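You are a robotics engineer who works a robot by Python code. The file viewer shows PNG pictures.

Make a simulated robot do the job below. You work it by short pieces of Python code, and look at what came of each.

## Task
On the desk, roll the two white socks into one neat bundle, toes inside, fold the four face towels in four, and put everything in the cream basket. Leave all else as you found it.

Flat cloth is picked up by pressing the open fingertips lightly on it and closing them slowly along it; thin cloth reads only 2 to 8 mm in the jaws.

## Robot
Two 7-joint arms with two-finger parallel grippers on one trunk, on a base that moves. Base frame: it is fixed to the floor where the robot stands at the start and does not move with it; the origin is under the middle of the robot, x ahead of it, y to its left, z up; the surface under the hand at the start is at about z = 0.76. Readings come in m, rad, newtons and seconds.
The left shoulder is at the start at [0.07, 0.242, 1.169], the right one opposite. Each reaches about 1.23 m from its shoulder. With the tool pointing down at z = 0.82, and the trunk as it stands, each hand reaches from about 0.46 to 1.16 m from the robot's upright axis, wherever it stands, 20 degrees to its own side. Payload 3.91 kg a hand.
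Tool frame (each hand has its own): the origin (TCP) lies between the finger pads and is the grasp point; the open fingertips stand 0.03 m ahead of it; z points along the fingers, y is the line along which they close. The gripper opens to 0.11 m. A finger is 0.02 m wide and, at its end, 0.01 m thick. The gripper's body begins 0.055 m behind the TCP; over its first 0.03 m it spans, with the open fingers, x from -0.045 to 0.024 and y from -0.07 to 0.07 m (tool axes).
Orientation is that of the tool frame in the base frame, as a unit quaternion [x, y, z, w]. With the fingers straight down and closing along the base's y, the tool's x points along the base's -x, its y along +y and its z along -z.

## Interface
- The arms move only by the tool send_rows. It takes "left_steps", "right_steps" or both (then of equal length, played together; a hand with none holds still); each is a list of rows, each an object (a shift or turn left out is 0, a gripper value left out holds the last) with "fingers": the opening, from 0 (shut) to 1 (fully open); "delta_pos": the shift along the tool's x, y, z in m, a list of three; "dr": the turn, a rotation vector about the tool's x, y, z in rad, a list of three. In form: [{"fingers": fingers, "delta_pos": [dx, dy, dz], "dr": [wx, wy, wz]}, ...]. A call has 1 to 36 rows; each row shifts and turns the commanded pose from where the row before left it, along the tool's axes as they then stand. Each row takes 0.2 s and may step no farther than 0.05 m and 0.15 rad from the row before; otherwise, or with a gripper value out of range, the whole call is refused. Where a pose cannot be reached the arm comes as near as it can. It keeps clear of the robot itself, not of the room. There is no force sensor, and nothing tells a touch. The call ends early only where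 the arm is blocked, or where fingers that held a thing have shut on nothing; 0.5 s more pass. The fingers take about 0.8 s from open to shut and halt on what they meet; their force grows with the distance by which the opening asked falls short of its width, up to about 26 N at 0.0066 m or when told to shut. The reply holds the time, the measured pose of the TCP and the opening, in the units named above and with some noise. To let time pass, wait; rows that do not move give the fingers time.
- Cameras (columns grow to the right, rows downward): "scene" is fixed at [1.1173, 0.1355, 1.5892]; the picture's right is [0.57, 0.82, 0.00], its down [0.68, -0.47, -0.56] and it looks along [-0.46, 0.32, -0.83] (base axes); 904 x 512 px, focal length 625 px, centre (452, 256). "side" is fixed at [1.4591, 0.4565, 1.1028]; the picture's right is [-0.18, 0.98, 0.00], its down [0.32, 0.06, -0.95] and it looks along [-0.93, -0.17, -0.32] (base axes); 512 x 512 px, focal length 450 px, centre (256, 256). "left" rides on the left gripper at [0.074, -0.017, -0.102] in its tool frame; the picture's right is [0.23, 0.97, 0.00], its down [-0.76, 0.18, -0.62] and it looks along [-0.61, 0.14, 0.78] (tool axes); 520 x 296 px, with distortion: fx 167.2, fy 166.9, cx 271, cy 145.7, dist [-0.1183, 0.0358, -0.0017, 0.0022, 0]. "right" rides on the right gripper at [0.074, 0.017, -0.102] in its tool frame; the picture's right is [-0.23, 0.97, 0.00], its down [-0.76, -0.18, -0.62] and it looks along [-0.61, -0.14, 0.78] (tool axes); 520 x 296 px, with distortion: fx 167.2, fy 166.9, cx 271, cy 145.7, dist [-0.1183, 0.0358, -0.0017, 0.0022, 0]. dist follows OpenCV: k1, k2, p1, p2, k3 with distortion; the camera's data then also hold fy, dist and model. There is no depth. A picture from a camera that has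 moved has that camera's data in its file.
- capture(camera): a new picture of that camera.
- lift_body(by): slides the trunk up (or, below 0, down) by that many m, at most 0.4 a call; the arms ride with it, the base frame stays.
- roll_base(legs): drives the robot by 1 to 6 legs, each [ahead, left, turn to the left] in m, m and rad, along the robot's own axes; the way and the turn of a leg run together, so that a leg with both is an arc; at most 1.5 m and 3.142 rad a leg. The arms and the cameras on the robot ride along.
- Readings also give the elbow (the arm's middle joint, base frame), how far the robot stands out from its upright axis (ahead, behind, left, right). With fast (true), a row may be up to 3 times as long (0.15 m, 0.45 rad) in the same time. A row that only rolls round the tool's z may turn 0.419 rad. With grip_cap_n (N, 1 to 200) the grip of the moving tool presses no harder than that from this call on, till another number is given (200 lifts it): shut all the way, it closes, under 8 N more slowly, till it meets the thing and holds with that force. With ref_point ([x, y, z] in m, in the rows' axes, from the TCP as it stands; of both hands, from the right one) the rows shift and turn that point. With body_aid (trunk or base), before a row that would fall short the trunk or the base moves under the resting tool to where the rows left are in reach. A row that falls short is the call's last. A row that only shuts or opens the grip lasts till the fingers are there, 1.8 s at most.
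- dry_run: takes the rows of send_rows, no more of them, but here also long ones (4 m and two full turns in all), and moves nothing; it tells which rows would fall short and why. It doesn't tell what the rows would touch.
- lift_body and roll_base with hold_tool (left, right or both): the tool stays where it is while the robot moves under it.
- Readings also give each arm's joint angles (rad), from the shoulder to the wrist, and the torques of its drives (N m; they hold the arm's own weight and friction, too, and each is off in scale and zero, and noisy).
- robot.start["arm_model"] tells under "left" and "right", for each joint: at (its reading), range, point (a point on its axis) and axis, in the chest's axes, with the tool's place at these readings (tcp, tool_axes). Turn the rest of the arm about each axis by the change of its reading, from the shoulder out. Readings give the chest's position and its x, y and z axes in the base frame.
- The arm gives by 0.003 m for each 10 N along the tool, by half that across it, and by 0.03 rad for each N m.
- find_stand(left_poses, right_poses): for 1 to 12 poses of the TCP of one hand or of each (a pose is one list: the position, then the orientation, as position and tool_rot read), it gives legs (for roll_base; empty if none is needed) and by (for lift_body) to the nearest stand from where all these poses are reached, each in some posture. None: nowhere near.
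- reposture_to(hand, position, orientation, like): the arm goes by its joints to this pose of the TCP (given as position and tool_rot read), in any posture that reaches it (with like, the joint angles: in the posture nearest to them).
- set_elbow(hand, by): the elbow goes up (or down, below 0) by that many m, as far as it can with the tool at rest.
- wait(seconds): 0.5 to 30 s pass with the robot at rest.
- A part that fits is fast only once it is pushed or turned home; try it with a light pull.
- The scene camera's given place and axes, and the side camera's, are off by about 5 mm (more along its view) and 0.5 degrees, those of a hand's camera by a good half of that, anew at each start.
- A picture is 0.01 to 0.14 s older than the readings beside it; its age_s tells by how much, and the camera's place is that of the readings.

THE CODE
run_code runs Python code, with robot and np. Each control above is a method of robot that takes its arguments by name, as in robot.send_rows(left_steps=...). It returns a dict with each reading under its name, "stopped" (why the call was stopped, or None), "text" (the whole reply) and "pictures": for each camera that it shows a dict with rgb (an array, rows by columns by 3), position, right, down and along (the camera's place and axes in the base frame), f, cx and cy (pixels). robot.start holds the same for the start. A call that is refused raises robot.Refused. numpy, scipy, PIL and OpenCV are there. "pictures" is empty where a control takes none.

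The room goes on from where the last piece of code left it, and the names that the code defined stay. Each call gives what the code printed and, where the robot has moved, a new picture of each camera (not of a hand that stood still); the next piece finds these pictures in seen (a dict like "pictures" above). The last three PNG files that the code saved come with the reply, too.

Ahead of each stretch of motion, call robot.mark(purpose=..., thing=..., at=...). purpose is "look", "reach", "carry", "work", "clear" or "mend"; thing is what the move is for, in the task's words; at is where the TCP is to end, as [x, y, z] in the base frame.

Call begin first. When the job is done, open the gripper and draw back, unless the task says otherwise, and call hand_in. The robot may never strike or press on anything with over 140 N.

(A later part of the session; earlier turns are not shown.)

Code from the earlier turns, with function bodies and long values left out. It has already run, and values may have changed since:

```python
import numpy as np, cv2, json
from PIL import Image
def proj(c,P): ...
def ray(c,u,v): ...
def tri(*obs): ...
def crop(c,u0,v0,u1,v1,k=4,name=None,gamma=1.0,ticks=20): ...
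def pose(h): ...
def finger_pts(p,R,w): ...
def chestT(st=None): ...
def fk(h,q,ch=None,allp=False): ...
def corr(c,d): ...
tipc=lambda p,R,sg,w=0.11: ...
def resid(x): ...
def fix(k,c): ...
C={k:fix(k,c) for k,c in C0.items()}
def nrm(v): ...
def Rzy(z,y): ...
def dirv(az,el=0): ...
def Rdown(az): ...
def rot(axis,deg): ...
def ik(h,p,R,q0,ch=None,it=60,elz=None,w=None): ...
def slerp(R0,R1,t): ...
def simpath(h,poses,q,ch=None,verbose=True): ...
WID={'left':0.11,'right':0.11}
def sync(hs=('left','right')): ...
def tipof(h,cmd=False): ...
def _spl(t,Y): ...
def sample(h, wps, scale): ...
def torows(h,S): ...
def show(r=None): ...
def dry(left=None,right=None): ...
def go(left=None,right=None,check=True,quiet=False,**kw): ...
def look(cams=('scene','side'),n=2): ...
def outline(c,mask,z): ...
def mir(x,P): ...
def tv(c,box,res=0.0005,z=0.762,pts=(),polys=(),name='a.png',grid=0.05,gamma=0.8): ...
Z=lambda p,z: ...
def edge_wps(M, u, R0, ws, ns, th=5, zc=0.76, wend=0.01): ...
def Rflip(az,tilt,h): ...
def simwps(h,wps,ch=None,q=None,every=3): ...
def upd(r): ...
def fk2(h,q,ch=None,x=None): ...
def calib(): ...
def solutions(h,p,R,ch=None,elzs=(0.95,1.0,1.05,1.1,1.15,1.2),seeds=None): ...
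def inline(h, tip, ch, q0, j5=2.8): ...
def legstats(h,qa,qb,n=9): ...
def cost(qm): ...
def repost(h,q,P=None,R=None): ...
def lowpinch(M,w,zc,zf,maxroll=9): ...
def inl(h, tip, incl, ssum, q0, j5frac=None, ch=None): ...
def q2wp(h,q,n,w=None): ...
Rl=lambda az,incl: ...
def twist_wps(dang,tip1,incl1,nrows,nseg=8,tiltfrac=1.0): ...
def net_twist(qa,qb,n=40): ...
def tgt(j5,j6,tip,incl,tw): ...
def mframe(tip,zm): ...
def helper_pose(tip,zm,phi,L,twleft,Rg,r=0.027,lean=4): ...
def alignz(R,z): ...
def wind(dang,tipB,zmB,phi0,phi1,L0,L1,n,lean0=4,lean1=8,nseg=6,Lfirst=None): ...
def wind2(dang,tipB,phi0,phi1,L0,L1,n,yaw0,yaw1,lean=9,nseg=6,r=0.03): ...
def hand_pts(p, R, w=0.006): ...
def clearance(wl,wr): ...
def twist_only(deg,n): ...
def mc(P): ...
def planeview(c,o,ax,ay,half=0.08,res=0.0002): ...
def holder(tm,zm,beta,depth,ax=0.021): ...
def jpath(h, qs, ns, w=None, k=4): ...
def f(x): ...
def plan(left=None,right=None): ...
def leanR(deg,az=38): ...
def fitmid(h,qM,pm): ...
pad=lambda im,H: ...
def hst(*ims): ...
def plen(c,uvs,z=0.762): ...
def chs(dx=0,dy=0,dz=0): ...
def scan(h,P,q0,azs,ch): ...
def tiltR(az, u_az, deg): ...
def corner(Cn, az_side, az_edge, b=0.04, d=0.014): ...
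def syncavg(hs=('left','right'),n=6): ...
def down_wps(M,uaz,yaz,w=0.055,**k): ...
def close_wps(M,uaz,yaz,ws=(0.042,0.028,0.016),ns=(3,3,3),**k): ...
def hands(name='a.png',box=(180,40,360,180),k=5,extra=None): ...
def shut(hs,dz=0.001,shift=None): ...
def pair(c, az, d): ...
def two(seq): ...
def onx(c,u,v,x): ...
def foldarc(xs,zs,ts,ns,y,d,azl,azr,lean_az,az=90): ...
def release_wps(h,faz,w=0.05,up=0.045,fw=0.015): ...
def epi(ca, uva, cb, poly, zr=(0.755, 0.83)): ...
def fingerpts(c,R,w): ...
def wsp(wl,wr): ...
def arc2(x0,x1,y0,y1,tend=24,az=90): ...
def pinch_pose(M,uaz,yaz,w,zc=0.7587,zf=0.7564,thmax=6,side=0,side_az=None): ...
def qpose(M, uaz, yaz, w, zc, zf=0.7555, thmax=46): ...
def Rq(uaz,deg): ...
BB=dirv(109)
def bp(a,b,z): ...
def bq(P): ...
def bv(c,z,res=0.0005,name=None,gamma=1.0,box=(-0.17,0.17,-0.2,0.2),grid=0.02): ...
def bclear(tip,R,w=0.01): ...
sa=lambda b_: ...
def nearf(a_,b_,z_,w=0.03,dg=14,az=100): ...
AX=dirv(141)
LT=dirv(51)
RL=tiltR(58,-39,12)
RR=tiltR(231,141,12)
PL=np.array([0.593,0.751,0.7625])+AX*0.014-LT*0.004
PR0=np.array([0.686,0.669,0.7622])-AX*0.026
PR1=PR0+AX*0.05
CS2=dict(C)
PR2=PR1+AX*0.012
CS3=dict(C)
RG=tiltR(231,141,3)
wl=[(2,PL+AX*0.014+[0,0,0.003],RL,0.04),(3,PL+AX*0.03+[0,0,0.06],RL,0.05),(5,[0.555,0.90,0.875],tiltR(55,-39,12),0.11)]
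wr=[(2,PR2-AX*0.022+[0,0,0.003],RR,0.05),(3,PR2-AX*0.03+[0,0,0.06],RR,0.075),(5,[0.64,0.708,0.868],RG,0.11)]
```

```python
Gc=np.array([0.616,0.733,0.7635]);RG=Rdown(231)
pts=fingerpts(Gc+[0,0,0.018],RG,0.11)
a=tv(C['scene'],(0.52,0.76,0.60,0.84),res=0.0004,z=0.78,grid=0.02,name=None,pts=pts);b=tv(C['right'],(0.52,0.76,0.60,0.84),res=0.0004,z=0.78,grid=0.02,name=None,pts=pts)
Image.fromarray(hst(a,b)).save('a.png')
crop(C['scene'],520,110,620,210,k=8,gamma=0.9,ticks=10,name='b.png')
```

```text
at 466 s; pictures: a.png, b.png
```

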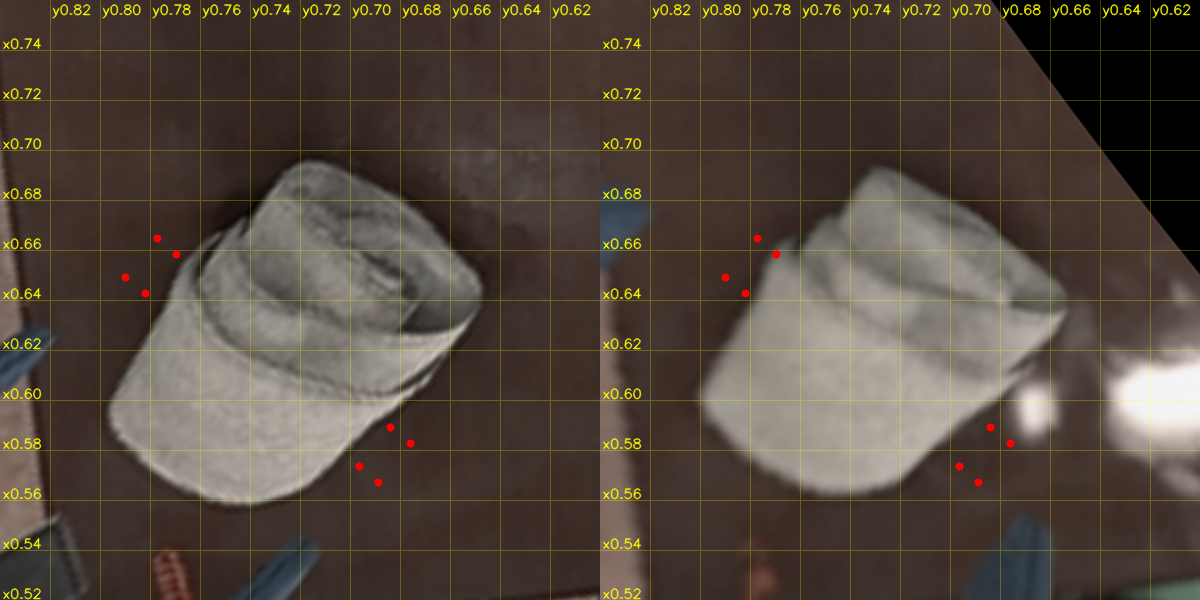

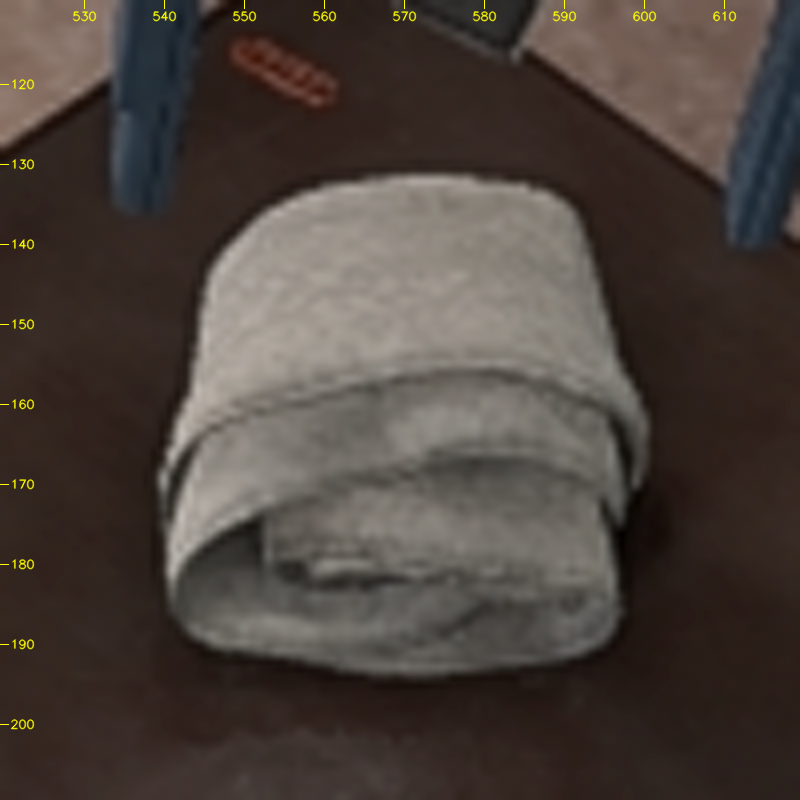

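```python
sync(['right'])
Gc=np.array([0.6145,0.7365,0.7625]);RG=Rdown(233)
robot.mark(purpose='reach',thing='sock bundle',at=list(map(float,Gc+[0,0,0.03])))
go(right=[(3,Gc+[0.001,-0.001,0.05],RG,0.11),(4,Gc,RG,0.11),(6,Gc,RG,0.058)])
look(('scene','side','left','right'),4);CS5=dict(C)
Image.fromarray(hst(crop(C['right'],190,40,370,190,k=5,gamma=0.8,ticks=0),crop(C['side'],420,240,512,320,k=9,gamma=0.8,ticks=10))).save('a.png')
crop(C['left'],170,80,290,180,k=7,gamma=0.7,ticks=0,name='b.png')
```

```text
dry 13 rows: every row is in reach
left tip [0.5554 0.9007 0.875 ] err mm [ 0.3  0.8 -0. ] rad 0.008 w 0.1098 q [ 1.09  1.26 -1.83  2.48 -2.39  1.11 -2.38] elb [0.37 1.38 1.26] tq [19.6 13.2 10.9  8.5 -0.2 -0.3  0.3]
right tip [0.6143 0.7368 0.7623] err mm [-0.1  0.3 -0.2] rad 0.004 w 0.0573 q [ 1.31  0.24 -2.09  1.94  1.08 -1.16 -0.61] elb [0.72 0.3  1.2 ] tq [41.4  1.5  8.9  6.7  0.4  0.1 -0.2]
at 472 s; pictures: scene, right, side, a.png, b.png
```

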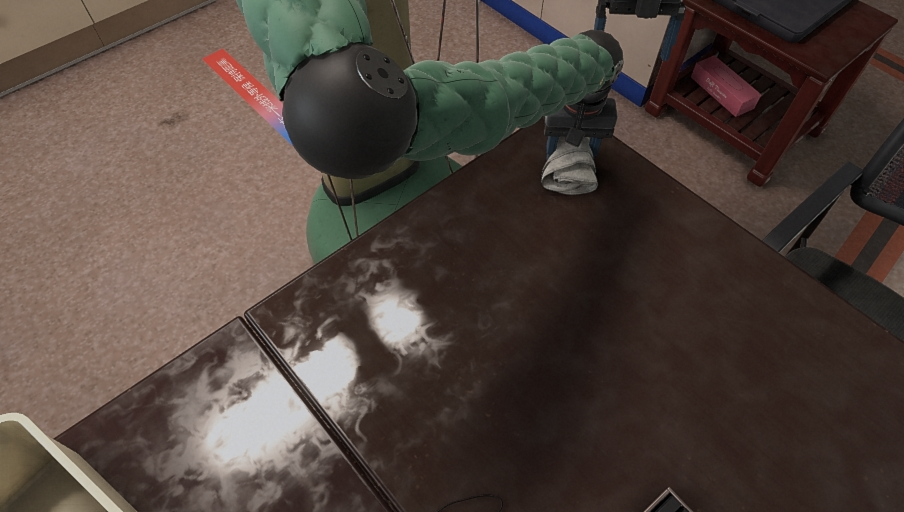

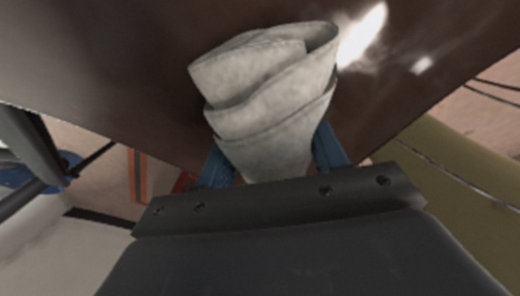

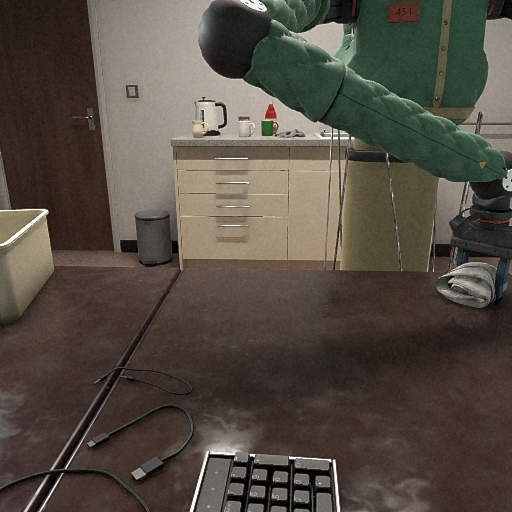

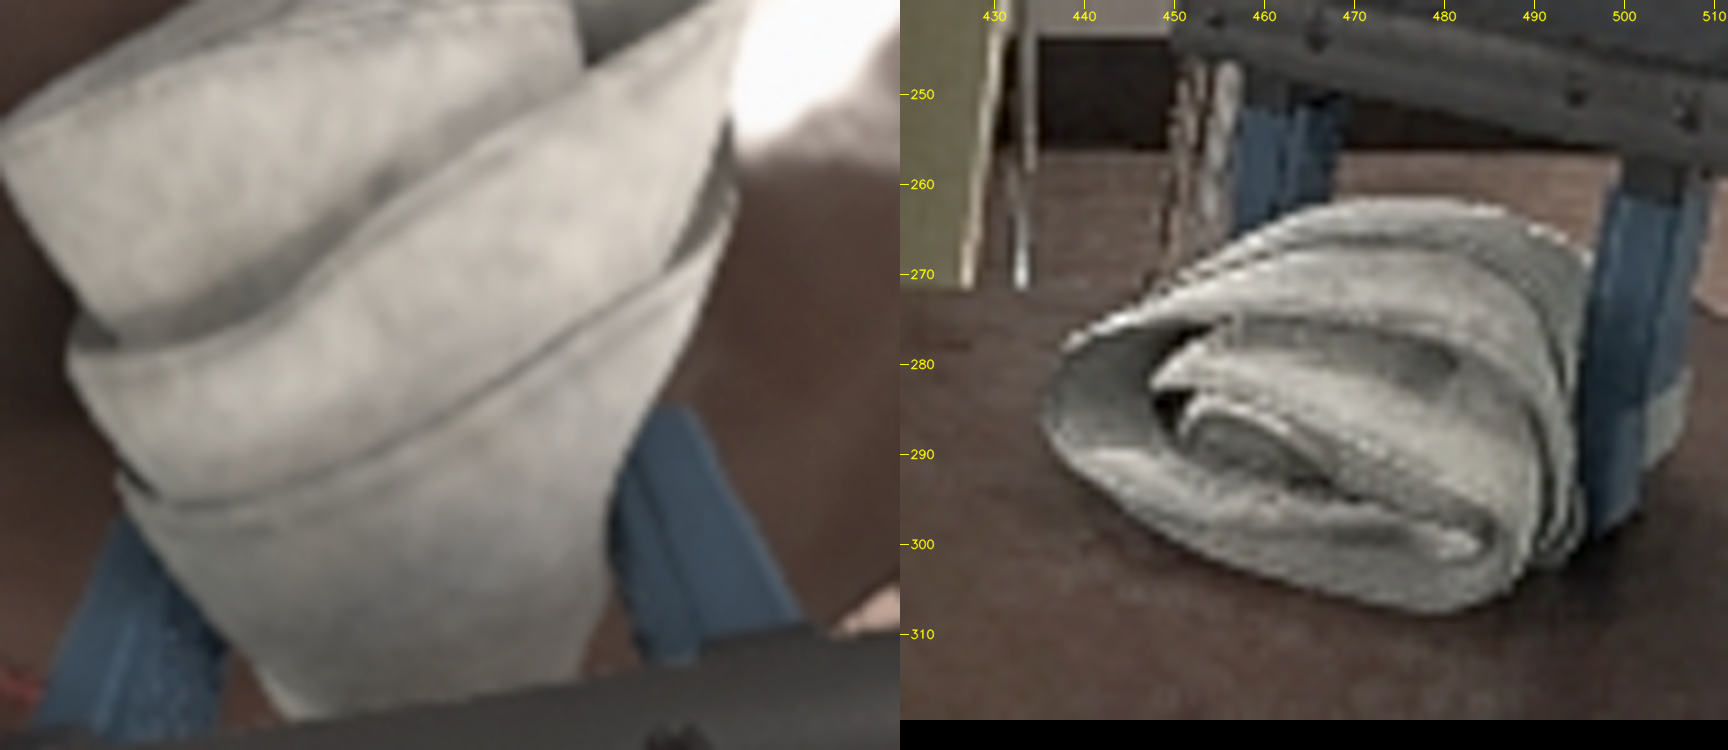

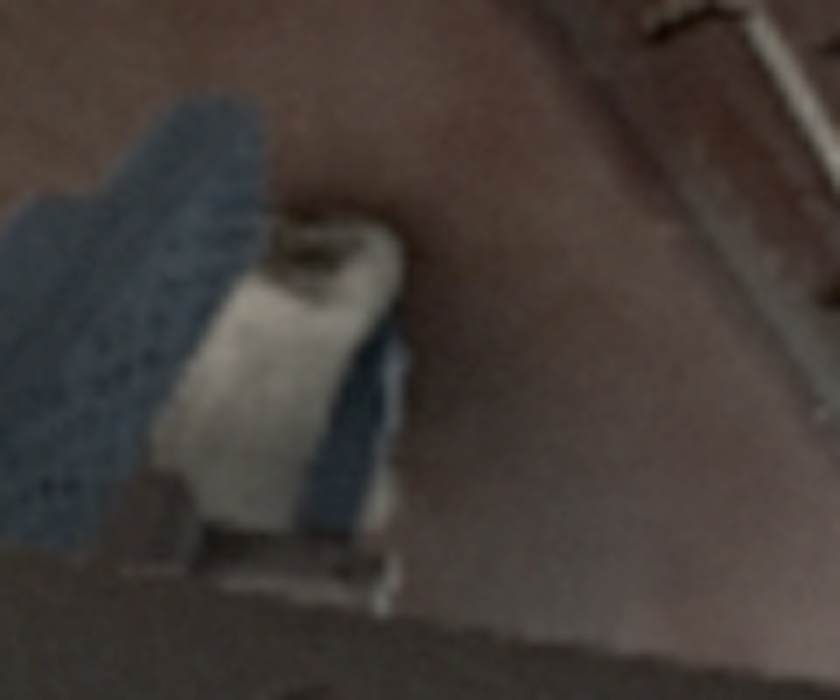

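```python
robot.mark(purpose='carry',thing='sock bundle',at=list(map(float,bp(0.01,0.097,0.80))))
go(right=[(3,Gc,RG,0.044),(5,Gc+[0,0,0.05],RG,0.044)],grip_cap_n=8)
look(('scene','side','left','right'),4);CS6=dict(C)
Image.fromarray(hst(crop(C['right'],170,0,370,190,k=4,gamma=0.8,ticks=0),crop(C['side'],420,220,512,320,k=8,gamma=0.8,ticks=10))).save('a.png')
Image.fromarray(hst(crop(C['left'],170,80,290,180,k=7,gamma=0.7,ticks=0),crop(C['scene'],520,100,620,200,k=7,gamma=0.9,ticks=10))).save('b.png')
```

```text
dry 8 rows: every row is in reach
left tip [0.5554 0.9007 0.875 ] err mm [ 0.3  0.8 -0. ] rad 0.008 w 0.1098 q [ 1.1   1.26 -1.83  2.48 -2.39  1.11 -2.38] elb [0.37 1.38 1.26] tq [18.5 13.7 10.5  8.3 -0.1 -0.3  0.4]
right tip [0.6149 0.7369 0.8124] err mm [ 0.6  0.5 -0.1] rad 0.009 w 0.0433 q [ 1.37  0.25 -2.05  2.01  1.14 -1.19 -0.6 ] elb [0.72 0.29 1.24] tq [41.2  1.3  9.8  4.2  0.5  0.2  0. ]
at 475 s; pictures: scene, right, side, a.png, b.png
```

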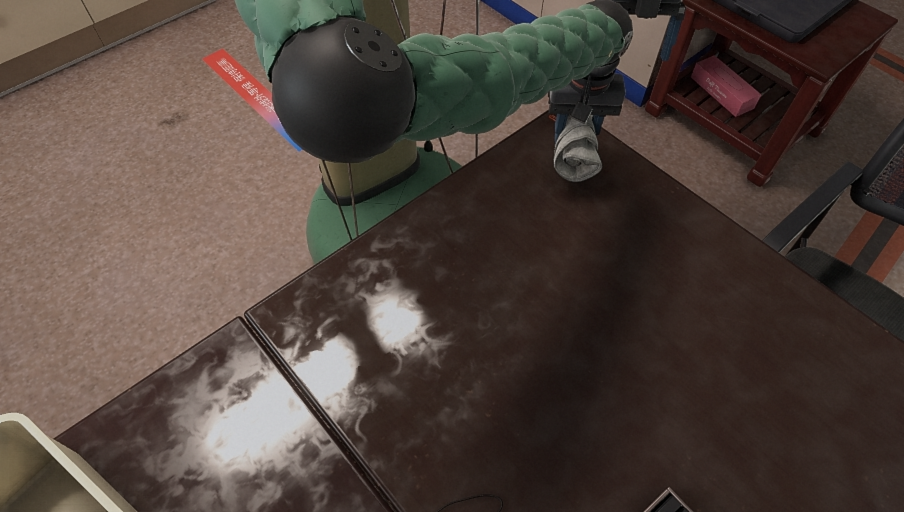

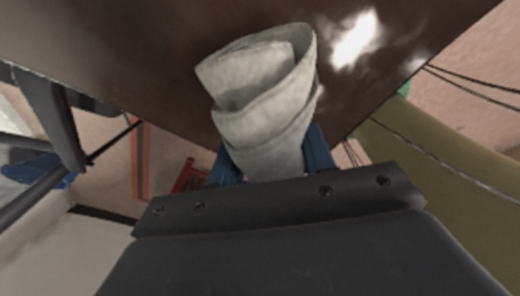

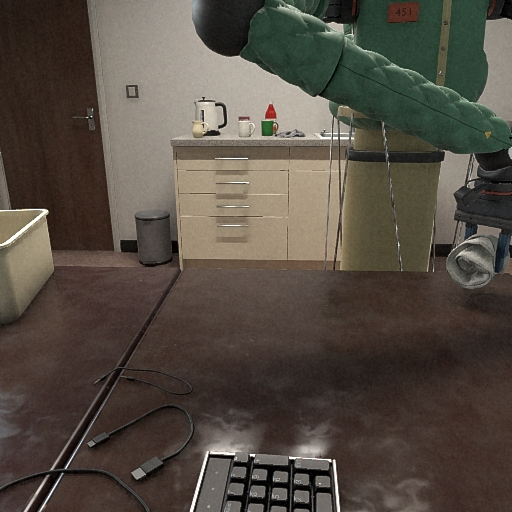

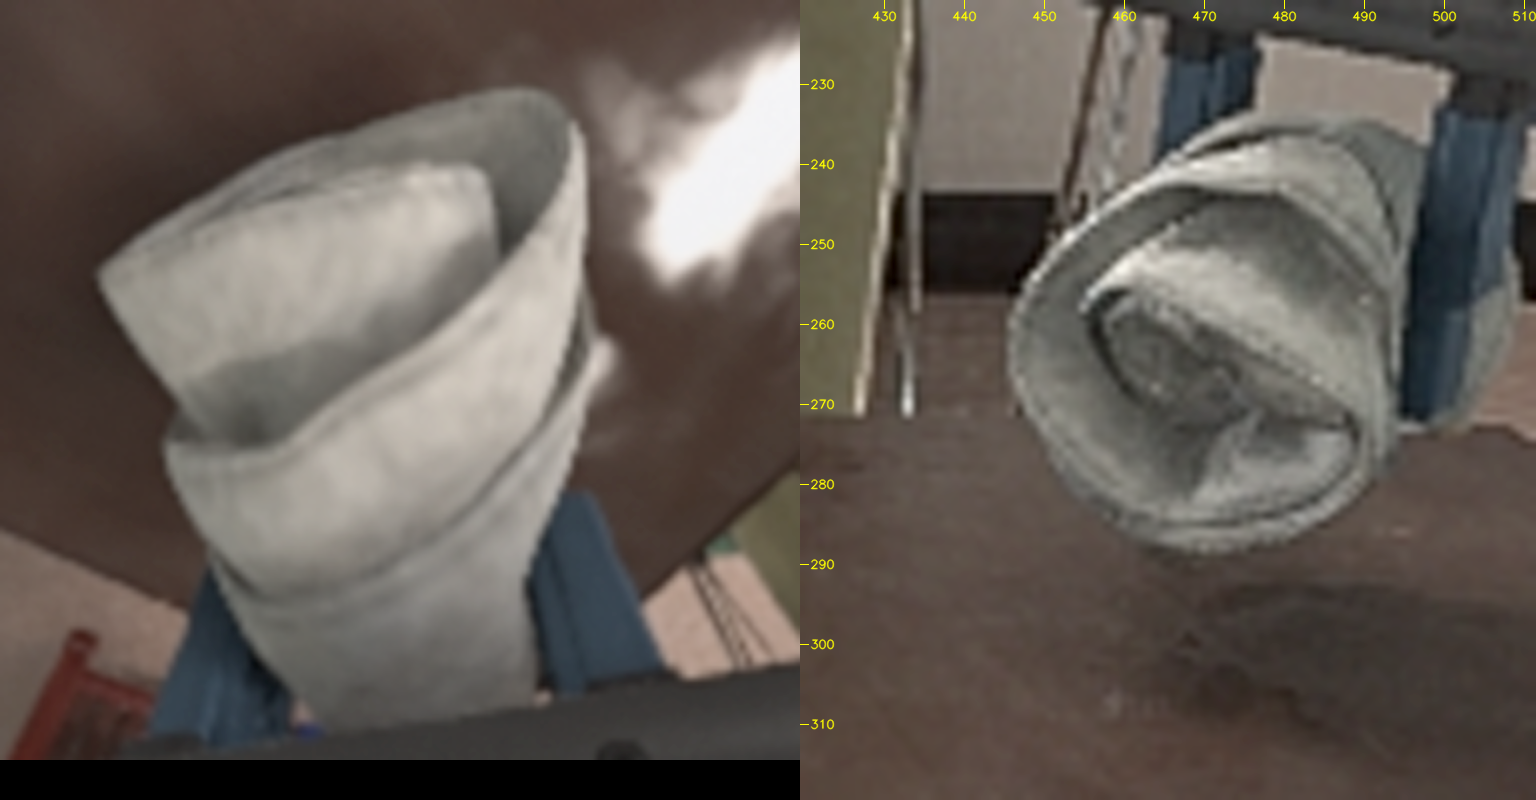

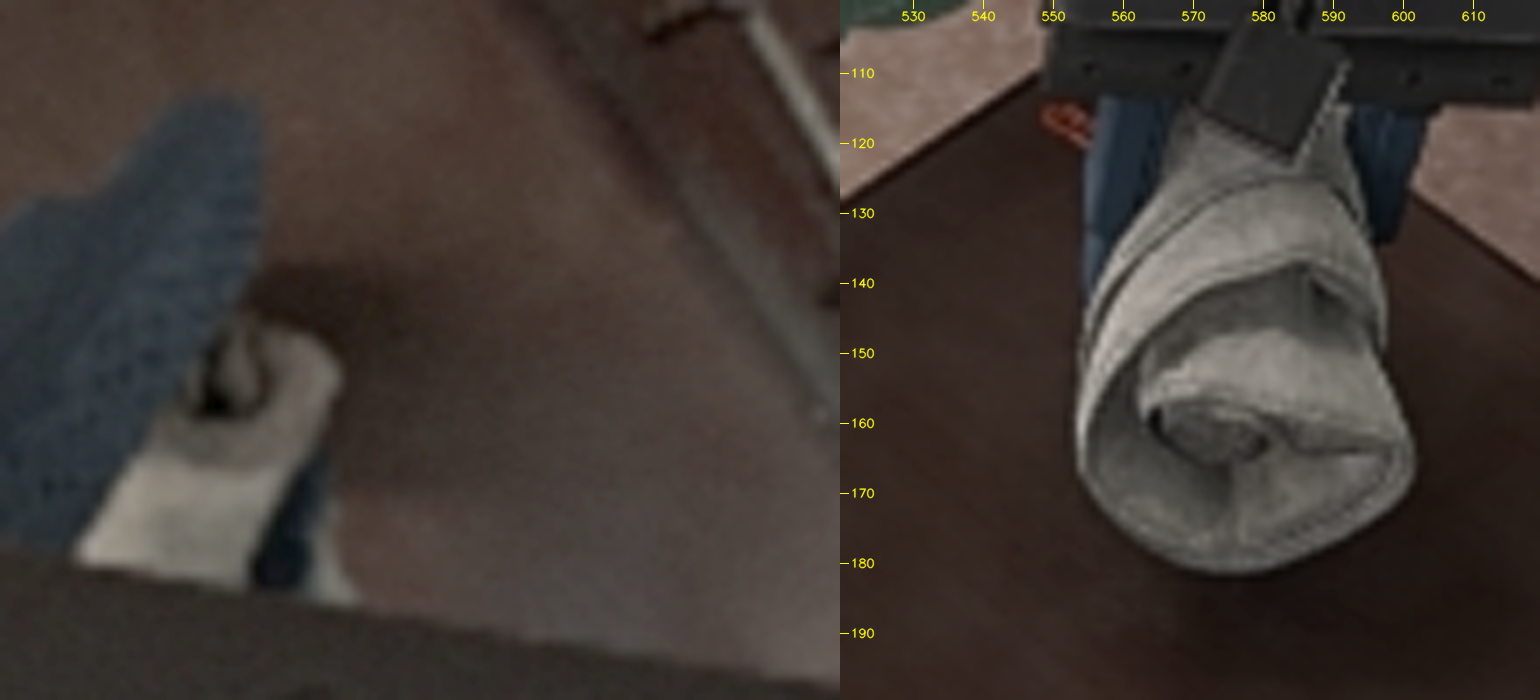

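```python
t=tipof('right');R=pose('right')[1]
for nm,obs in [('+sh',[('scene',601,165),('right',195,68),('side',491,277)]),('-sh',[('scene',553.5,162),('right',313,26),('side',446,262)]),('core',[('scene',563,155),('right',292,42),('side',455.5,256)]),('bottom',[('scene',576,181),('side',468,288)])]:
    P,r=tri(*[(C[c],u_,v_) for c,u_,v_ in obs]);print(nm,np.round(R.T@(P-t),3),r)
P,r=tri((C['left'],218.5,134),(C['side'],509,262));print('left end',np.round(R.T@(P-t),3),r)
def boxclear(tip,R):
    # exact corners of the gripper's body and camera against the basket's inner wall, and lowest points over the stack
    body=[tip+R@np.array([x,y,z]) for x in(-0.045,0.024) for y in(-0.07,0.07) for z in(-0.085,-0.115)]
    cam=[tip+R@np.array([0.074+dx,0.017+dy,-0.121]) for dx in(-0.01,0.03) for dy in(-0.02,0.02)]
    return np.array([bq(p) for p in body]),np.array([bq(p) for p in cam])
for b_,dg in((0.105,5),(0.103,2)):
    R=tiltR(199,109,dg);bd,cm=boxclear(bp(0.01,b_,0.78),R);print(b_,dg,'body b max',bd[:,1].max(),'zmin',bd[:,2].min(),'cam b',cm[:,1].min(),cm[:,1].max(),'z',cm[:,2].min(),bclear(bp(0.01,b_,0.78),R,0.1))
wp=[(4,[0.65,0.68,0.92],Rdown(231),None),(10,[0.73,0.22,0.98],Rdown(215),None),(10,bp(0.005,0.11,0.97),tiltR(199,109,3),None),(6,bp(0.01,0.105,0.78),tiltR(199,109,3),None)]
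sync(['right']);simwps('right',wp,every=5)
```

```text
+sh [ 0.06  -0.038 -0.01 ] [0.0025 0.0027 0.0024]
-sh [ 0.065  0.042 -0.017] [0.0028 0.0019 0.0015]
core [ 0.061  0.028 -0.03 ] [0.0026 0.002  0.001 ]
bottom [ 0.063 -0.002  0.024] [0.0017 0.0017]
left end [-0.044 -0.032 -0.006] [0.0019 0.0019]
0.105 5 body b max 0.1424 zmin 0.8626 cam b -0.0092 0.0307 z 0.8915 0.015
0.103 2 body b max 0.145 zmin 0.8641 cam b -0.0052 0.0348 z 0.8973 0.012
right 4 [0.66 0.65 0.96] [ 1.54  0.45 -1.98  2.16  1.29 -1.23 -0.67] err 0.000 elb [0.72 0.19 1.33]
right 9 [0.7  0.42 1.  ] [ 1.67  0.94 -2.06  2.25  1.34 -1.21 -0.96] err 0.000 elb [ 0.57 -0.02  1.37]
right 14 [0.74 0.18 1.01] [ 1.76  1.34 -2.11  2.09  1.43 -1.23 -1.38] err 0.000 elb [ 0.38 -0.13  1.37]
right 19 [ 0.76 -0.06  1.01] [ 1.78  1.49 -2.1   1.73  1.58 -1.25 -1.74] err 0.000 elb [ 0.3  -0.15  1.36]
right 24 [ 0.78 -0.15  0.99] [ 1.75  1.46 -2.12  1.51  1.67 -1.21 -1.88] err 0.000 elb [ 0.32 -0.14  1.36]
right 29 [ 0.78 -0.15  0.81] [ 1.48  1.27 -2.21  1.31  1.83 -0.88 -1.97] err 0.000 elb [ 0.41 -0.12  1.32]
at 475 s; pictures: none, as the robot has not moved
```

```python
RS=tiltR(199,109,2)
go(right=[(4,[0.645,0.68,0.91],Rdown(231),None),(11,[0.72,0.22,0.975],Rdown(215),None),(9,bp(-0.01,0.125,0.975),RS,None),(3,bp(-0.012,0.105,0.925),RS,None)])
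look(('scene','side','right'),4);CS7=dict(C)
Image.fromarray(cv2.resize(C['right']['rgb'][:220,60:480],None,fx=4,fy=4,interpolation=cv2.INTER_CUBIC)).save('a.png')
Image.fromarray(hst(bv(C['right'],0.86),bv(C['right'],0.893))).save('b.png');print(bq(tipof('right')),bq(C['right']['position']))
```

```text
dry 28 rows: every row is in reach
left tip [0.556  0.8985 0.8753] err mm [ 0.9 -1.4  0.3] rad 0.009 w 0.1098 q [ 1.1   1.26 -1.83  2.47 -2.39  1.1  -2.39] elb [0.37 1.38 1.26] tq [19.1 14.1 11.8  7.4 -0.3 -0.3  0.3]
right tip [ 0.7623 -0.1576  0.9211] err mm [-0.2 -0.6 -3.9] rad 0.006 w 0.0433 q [ 1.69  1.47 -2.12  1.52  1.65 -1.15 -1.87] elb [ 0.3  -0.15  1.35] tq [22.7 -3.  12.2 -3.6  0.4  0.   0. ]
[-0.0123  0.1047  0.9211] [-0.0299  0.0246  1.0505]
at 482 s; pictures: scene, right, side, a.png, b.png
```

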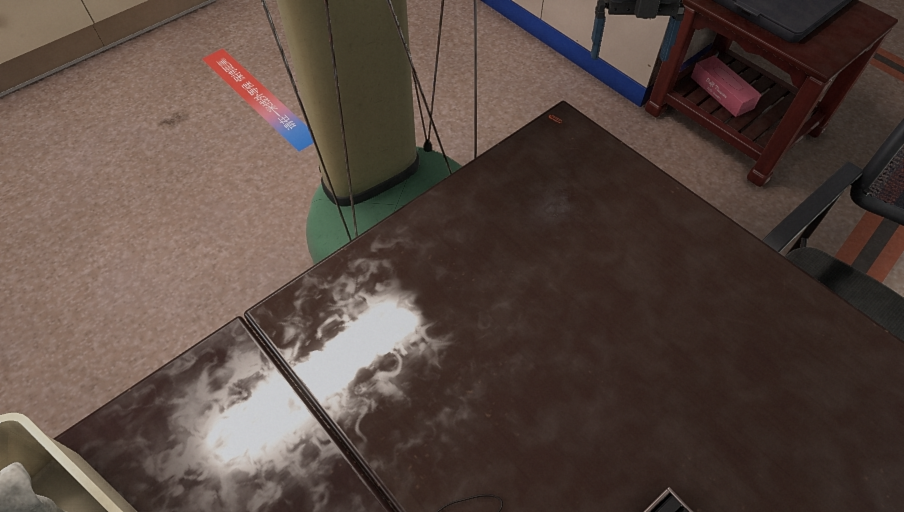

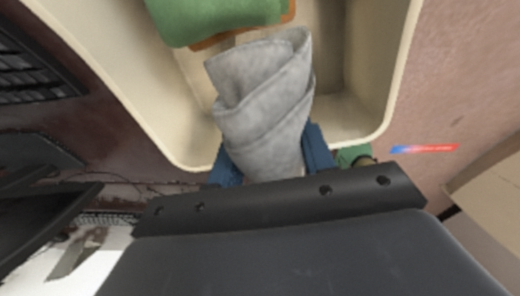

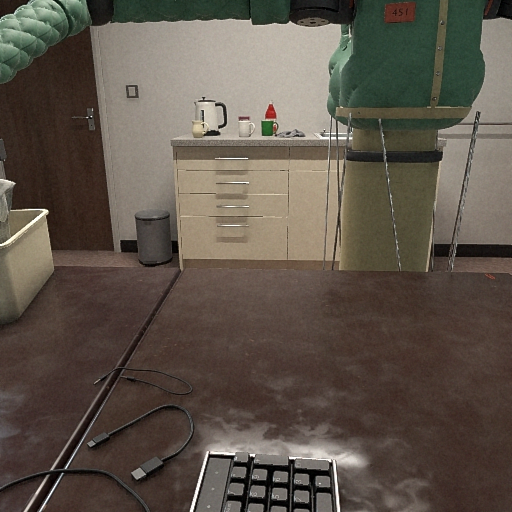

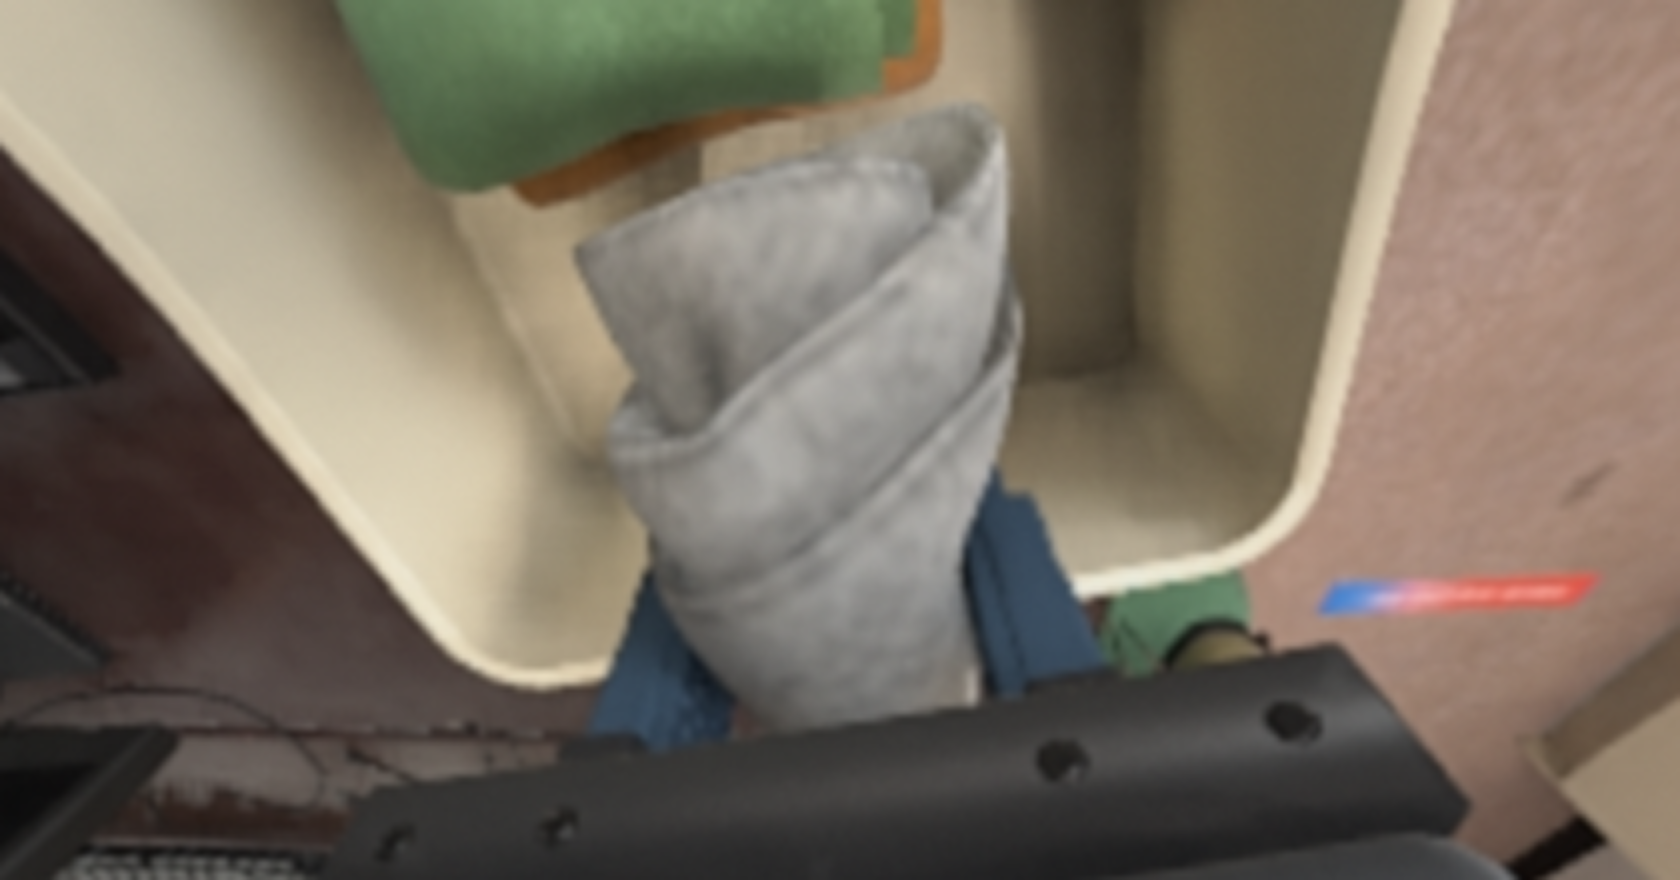

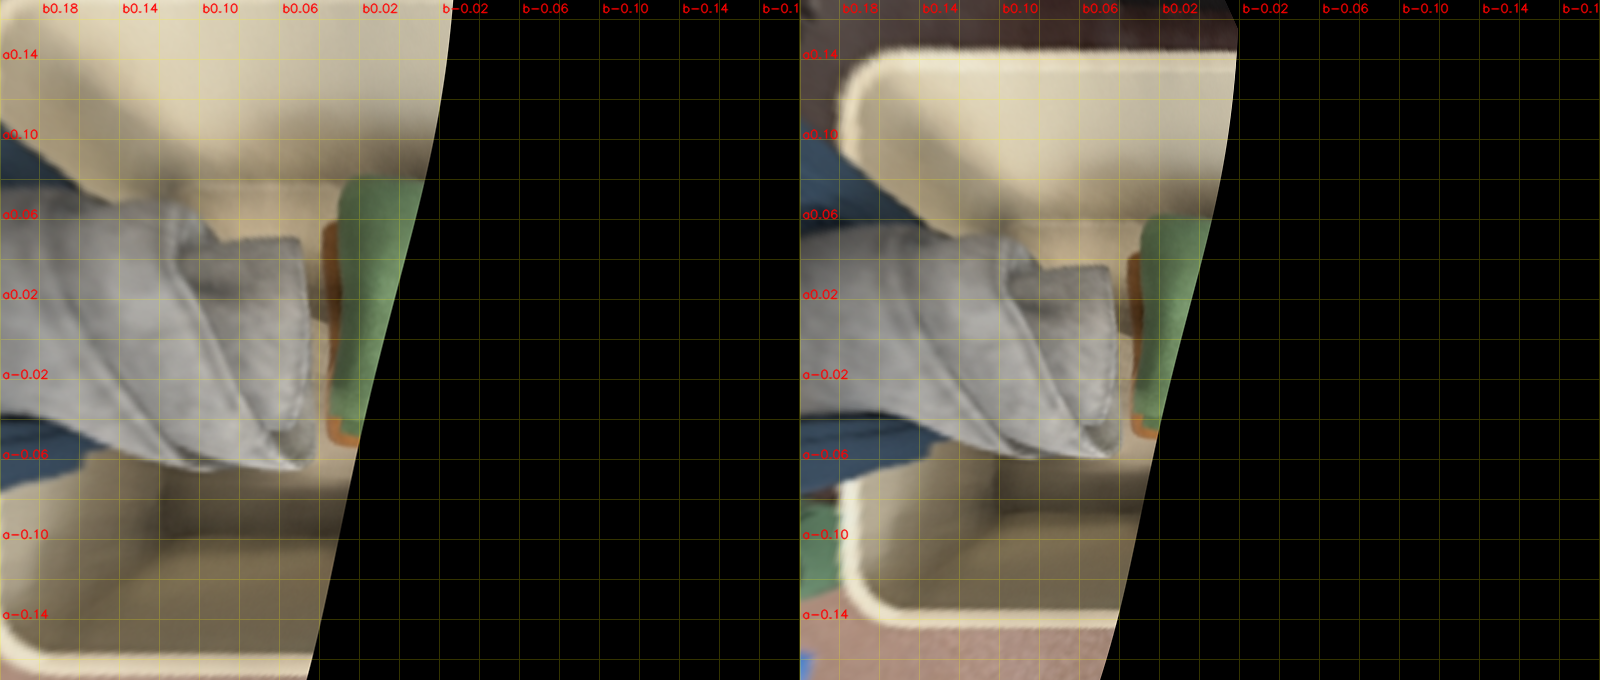

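```python
Image.fromarray(hst(crop(C['side'],0,150,70,270,k=8,gamma=0.8,ticks=10),crop(C['scene'],0,400,130,512,k=8,gamma=0.8,ticks=10))).save('a.png')
print(proj(C['side'],tipof('right')),proj(C['side'],tipof('right')+0.045*BB),proj(C['scene'],tipof('right')+0.045*BB))
```

```text
[-12.62368557 210.17290445] [ 13.98200622 209.22662074] [ 47.18643288 486.18980936]
at 482 s; pictures: a.png
```

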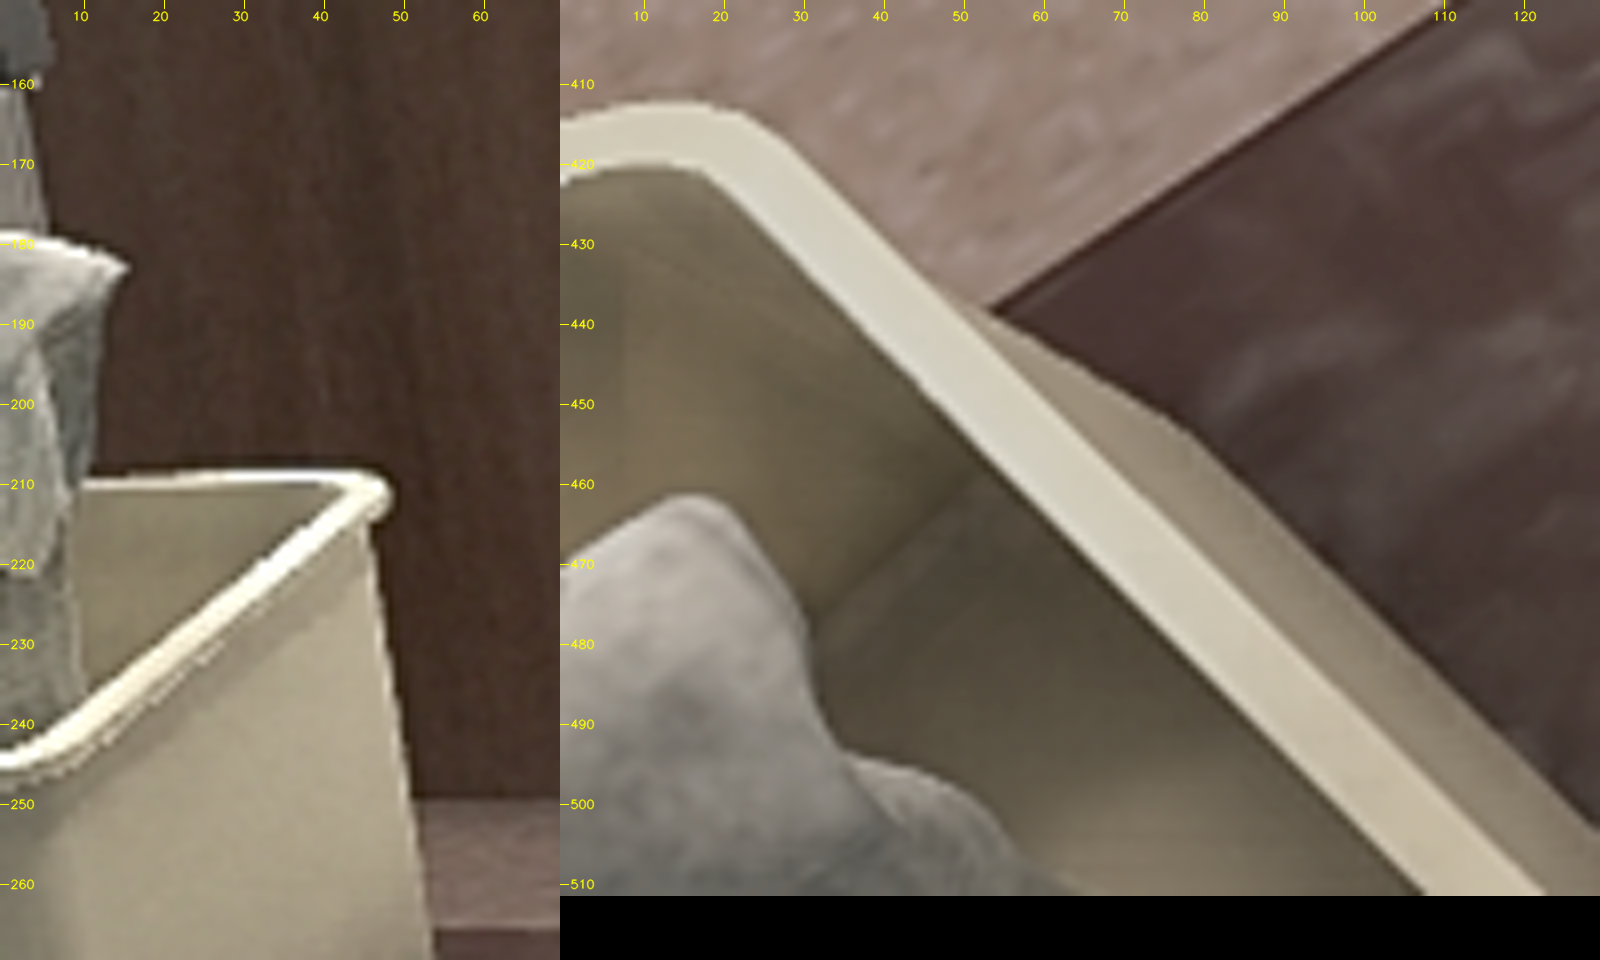

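```python
sync(['right'])
LAY=[(-0.048,0.107,0.885),(-0.036,0.109,0.853),(-0.004,0.109,0.822),(0.022,0.109,0.795),(0.032,0.108,0.776)]
print([bclear(bp(*l),RS,0.045) for l in LAY])
go(right=[(n,bp(*l),RS,None) for n,l in zip((3,2,2,2,3),LAY)])
look(('scene','side','right'),4);CS8=dict(C)
Image.fromarray(cv2.resize(C['right']['rgb'][:220,60:480],None,fx=4,fy=4,interpolation=cv2.INTER_CUBIC)).save('a.png')
Image.fromarray(hst(bv(C['right'],0.77),crop(C['scene'],0,400,130,512,k=6,gamma=0.8,ticks=10))).save('b.png');print(bq(tipof('right')),bq(C['right']['position']))
```

```text
[np.float64(0.04), np.float64(0.04), np.float64(0.02), np.float64(0.007), np.float64(0.006)]
dry 12 rows: every row is in reach
left tip [0.5558 0.8986 0.8753] err mm [ 0.7 -1.3  0.3] rad 0.009 w 0.1098 q [ 1.1   1.26 -1.83  2.47 -2.39  1.1  -2.38] elb [0.37 1.38 1.26] tq [19.6 13.6 11.2  7.6  0.1 -0.2  0.4]
right tip [ 0.8034 -0.1405  0.7759] err mm [ 0.3 -0.6 -0.1] rad 0.006 w 0.0433 q [ 1.42  1.25 -2.12  1.3   1.78 -0.9  -1.92] elb [ 0.41 -0.12  1.31] tq [30.5 13.2  7.7 -5.7  0.2  0.1  0. ]
[0.0322 0.1074 0.7759] [0.0147 0.0273 0.9051]
at 485 s; pictures: scene, right, side, a.png, b.png
```

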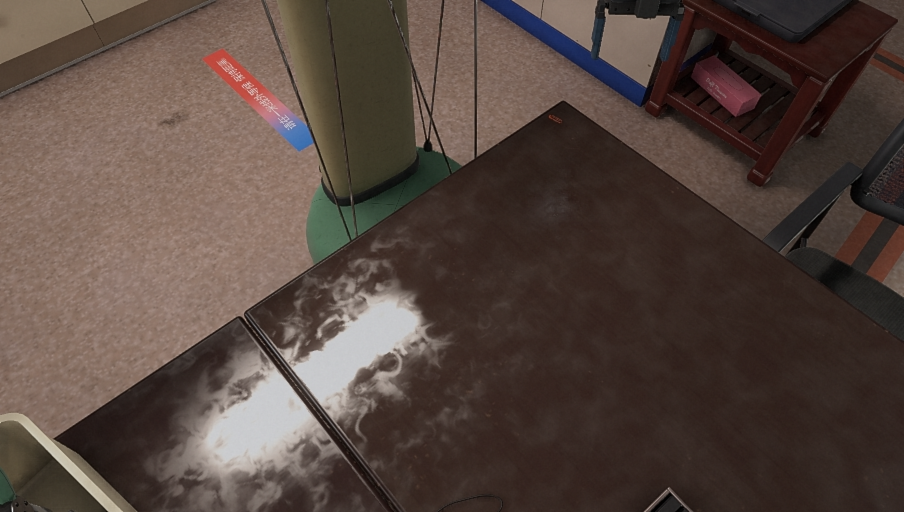

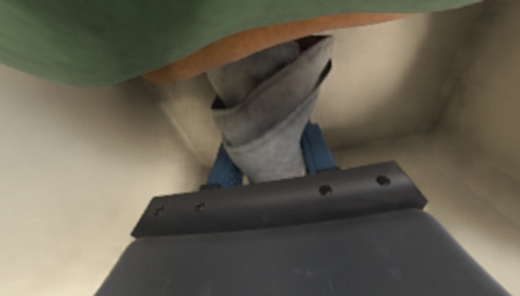

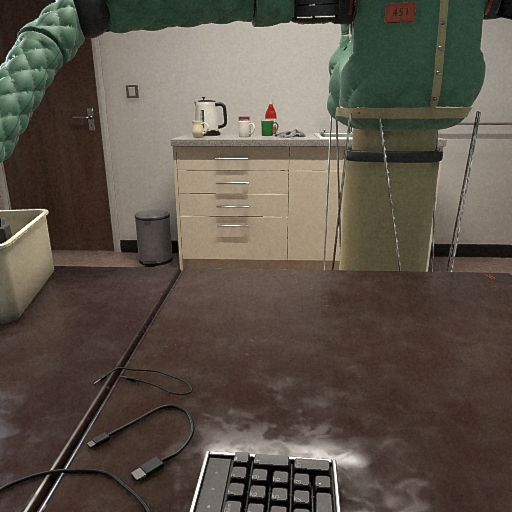

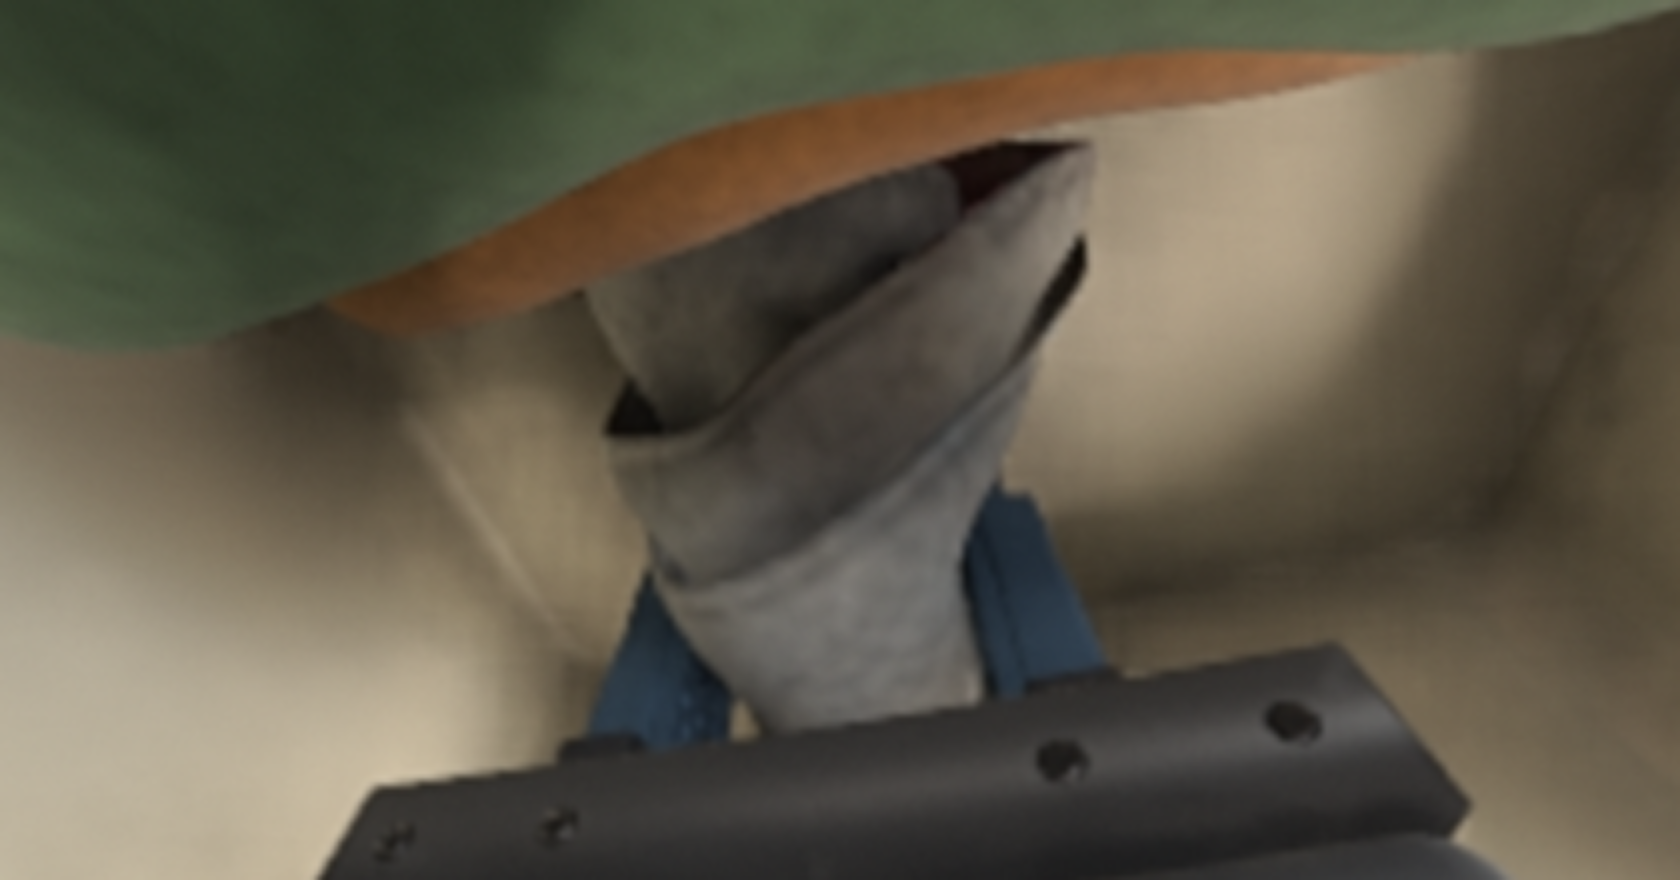

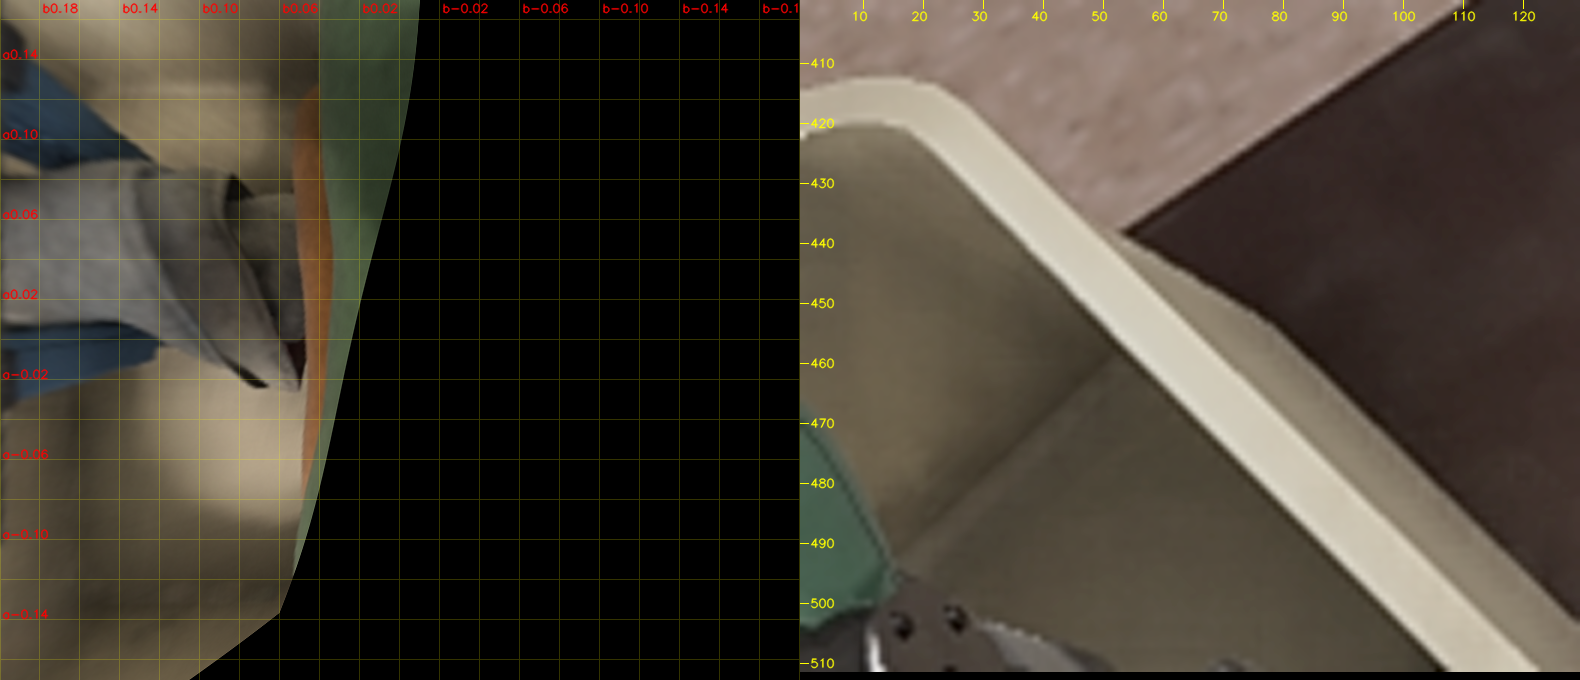

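```python
robot.mark(purpose='clear',thing='sock bundle',at=list(map(float,bp(0.02,0.08,1.0))))
go(right=[(6,bp(0.032,0.107,0.775),RS,0.11),(4,bp(0.032,0.105,0.85),RS,0.11),(4,bp(0.02,0.08,0.97),tiltR(199,-71,6),0.11)],grip_cap_n=200)
look(('scene','side','right'),5);CS9=dict(C)
Image.fromarray(cv2.resize(C['right']['rgb'][:170,130:420],None,fx=6,fy=6,interpolation=cv2.INTER_CUBIC)).save('a.png')
Image.fromarray(hst(bv(C['right'],0.79),bv(C['right'],0.86))).save('b.png');print(bq(tipof('right')),bq(C['right']['position']))
```

```text
dry 14 rows: every row is in reach
left tip [0.5556 0.8986 0.8754] err mm [ 0.5 -1.3  0.4] rad 0.009 w 0.1098 q [ 1.1   1.26 -1.83  2.47 -2.38  1.1  -2.39] elb [0.37 1.38 1.26] tq [19.4 12.4 11.6  8.9 -0.2 -0.1  0.2]
right tip [ 0.8004 -0.1705  0.9698] err mm [-0.5 -0.1 -0.2] rad 0.005 w 0.11 q [ 1.73  1.44 -2.07  1.52  1.5  -1.2  -1.79] elb [ 0.31 -0.15  1.36] tq [23.1 -6.6 11.7 -3.8  0.2  0.3 -0.2]
[0.0196 0.08   0.9698] [0.0022 0.0193 1.1088]
at 503 s; pictures: scene, right, side, a.png, b.png
```

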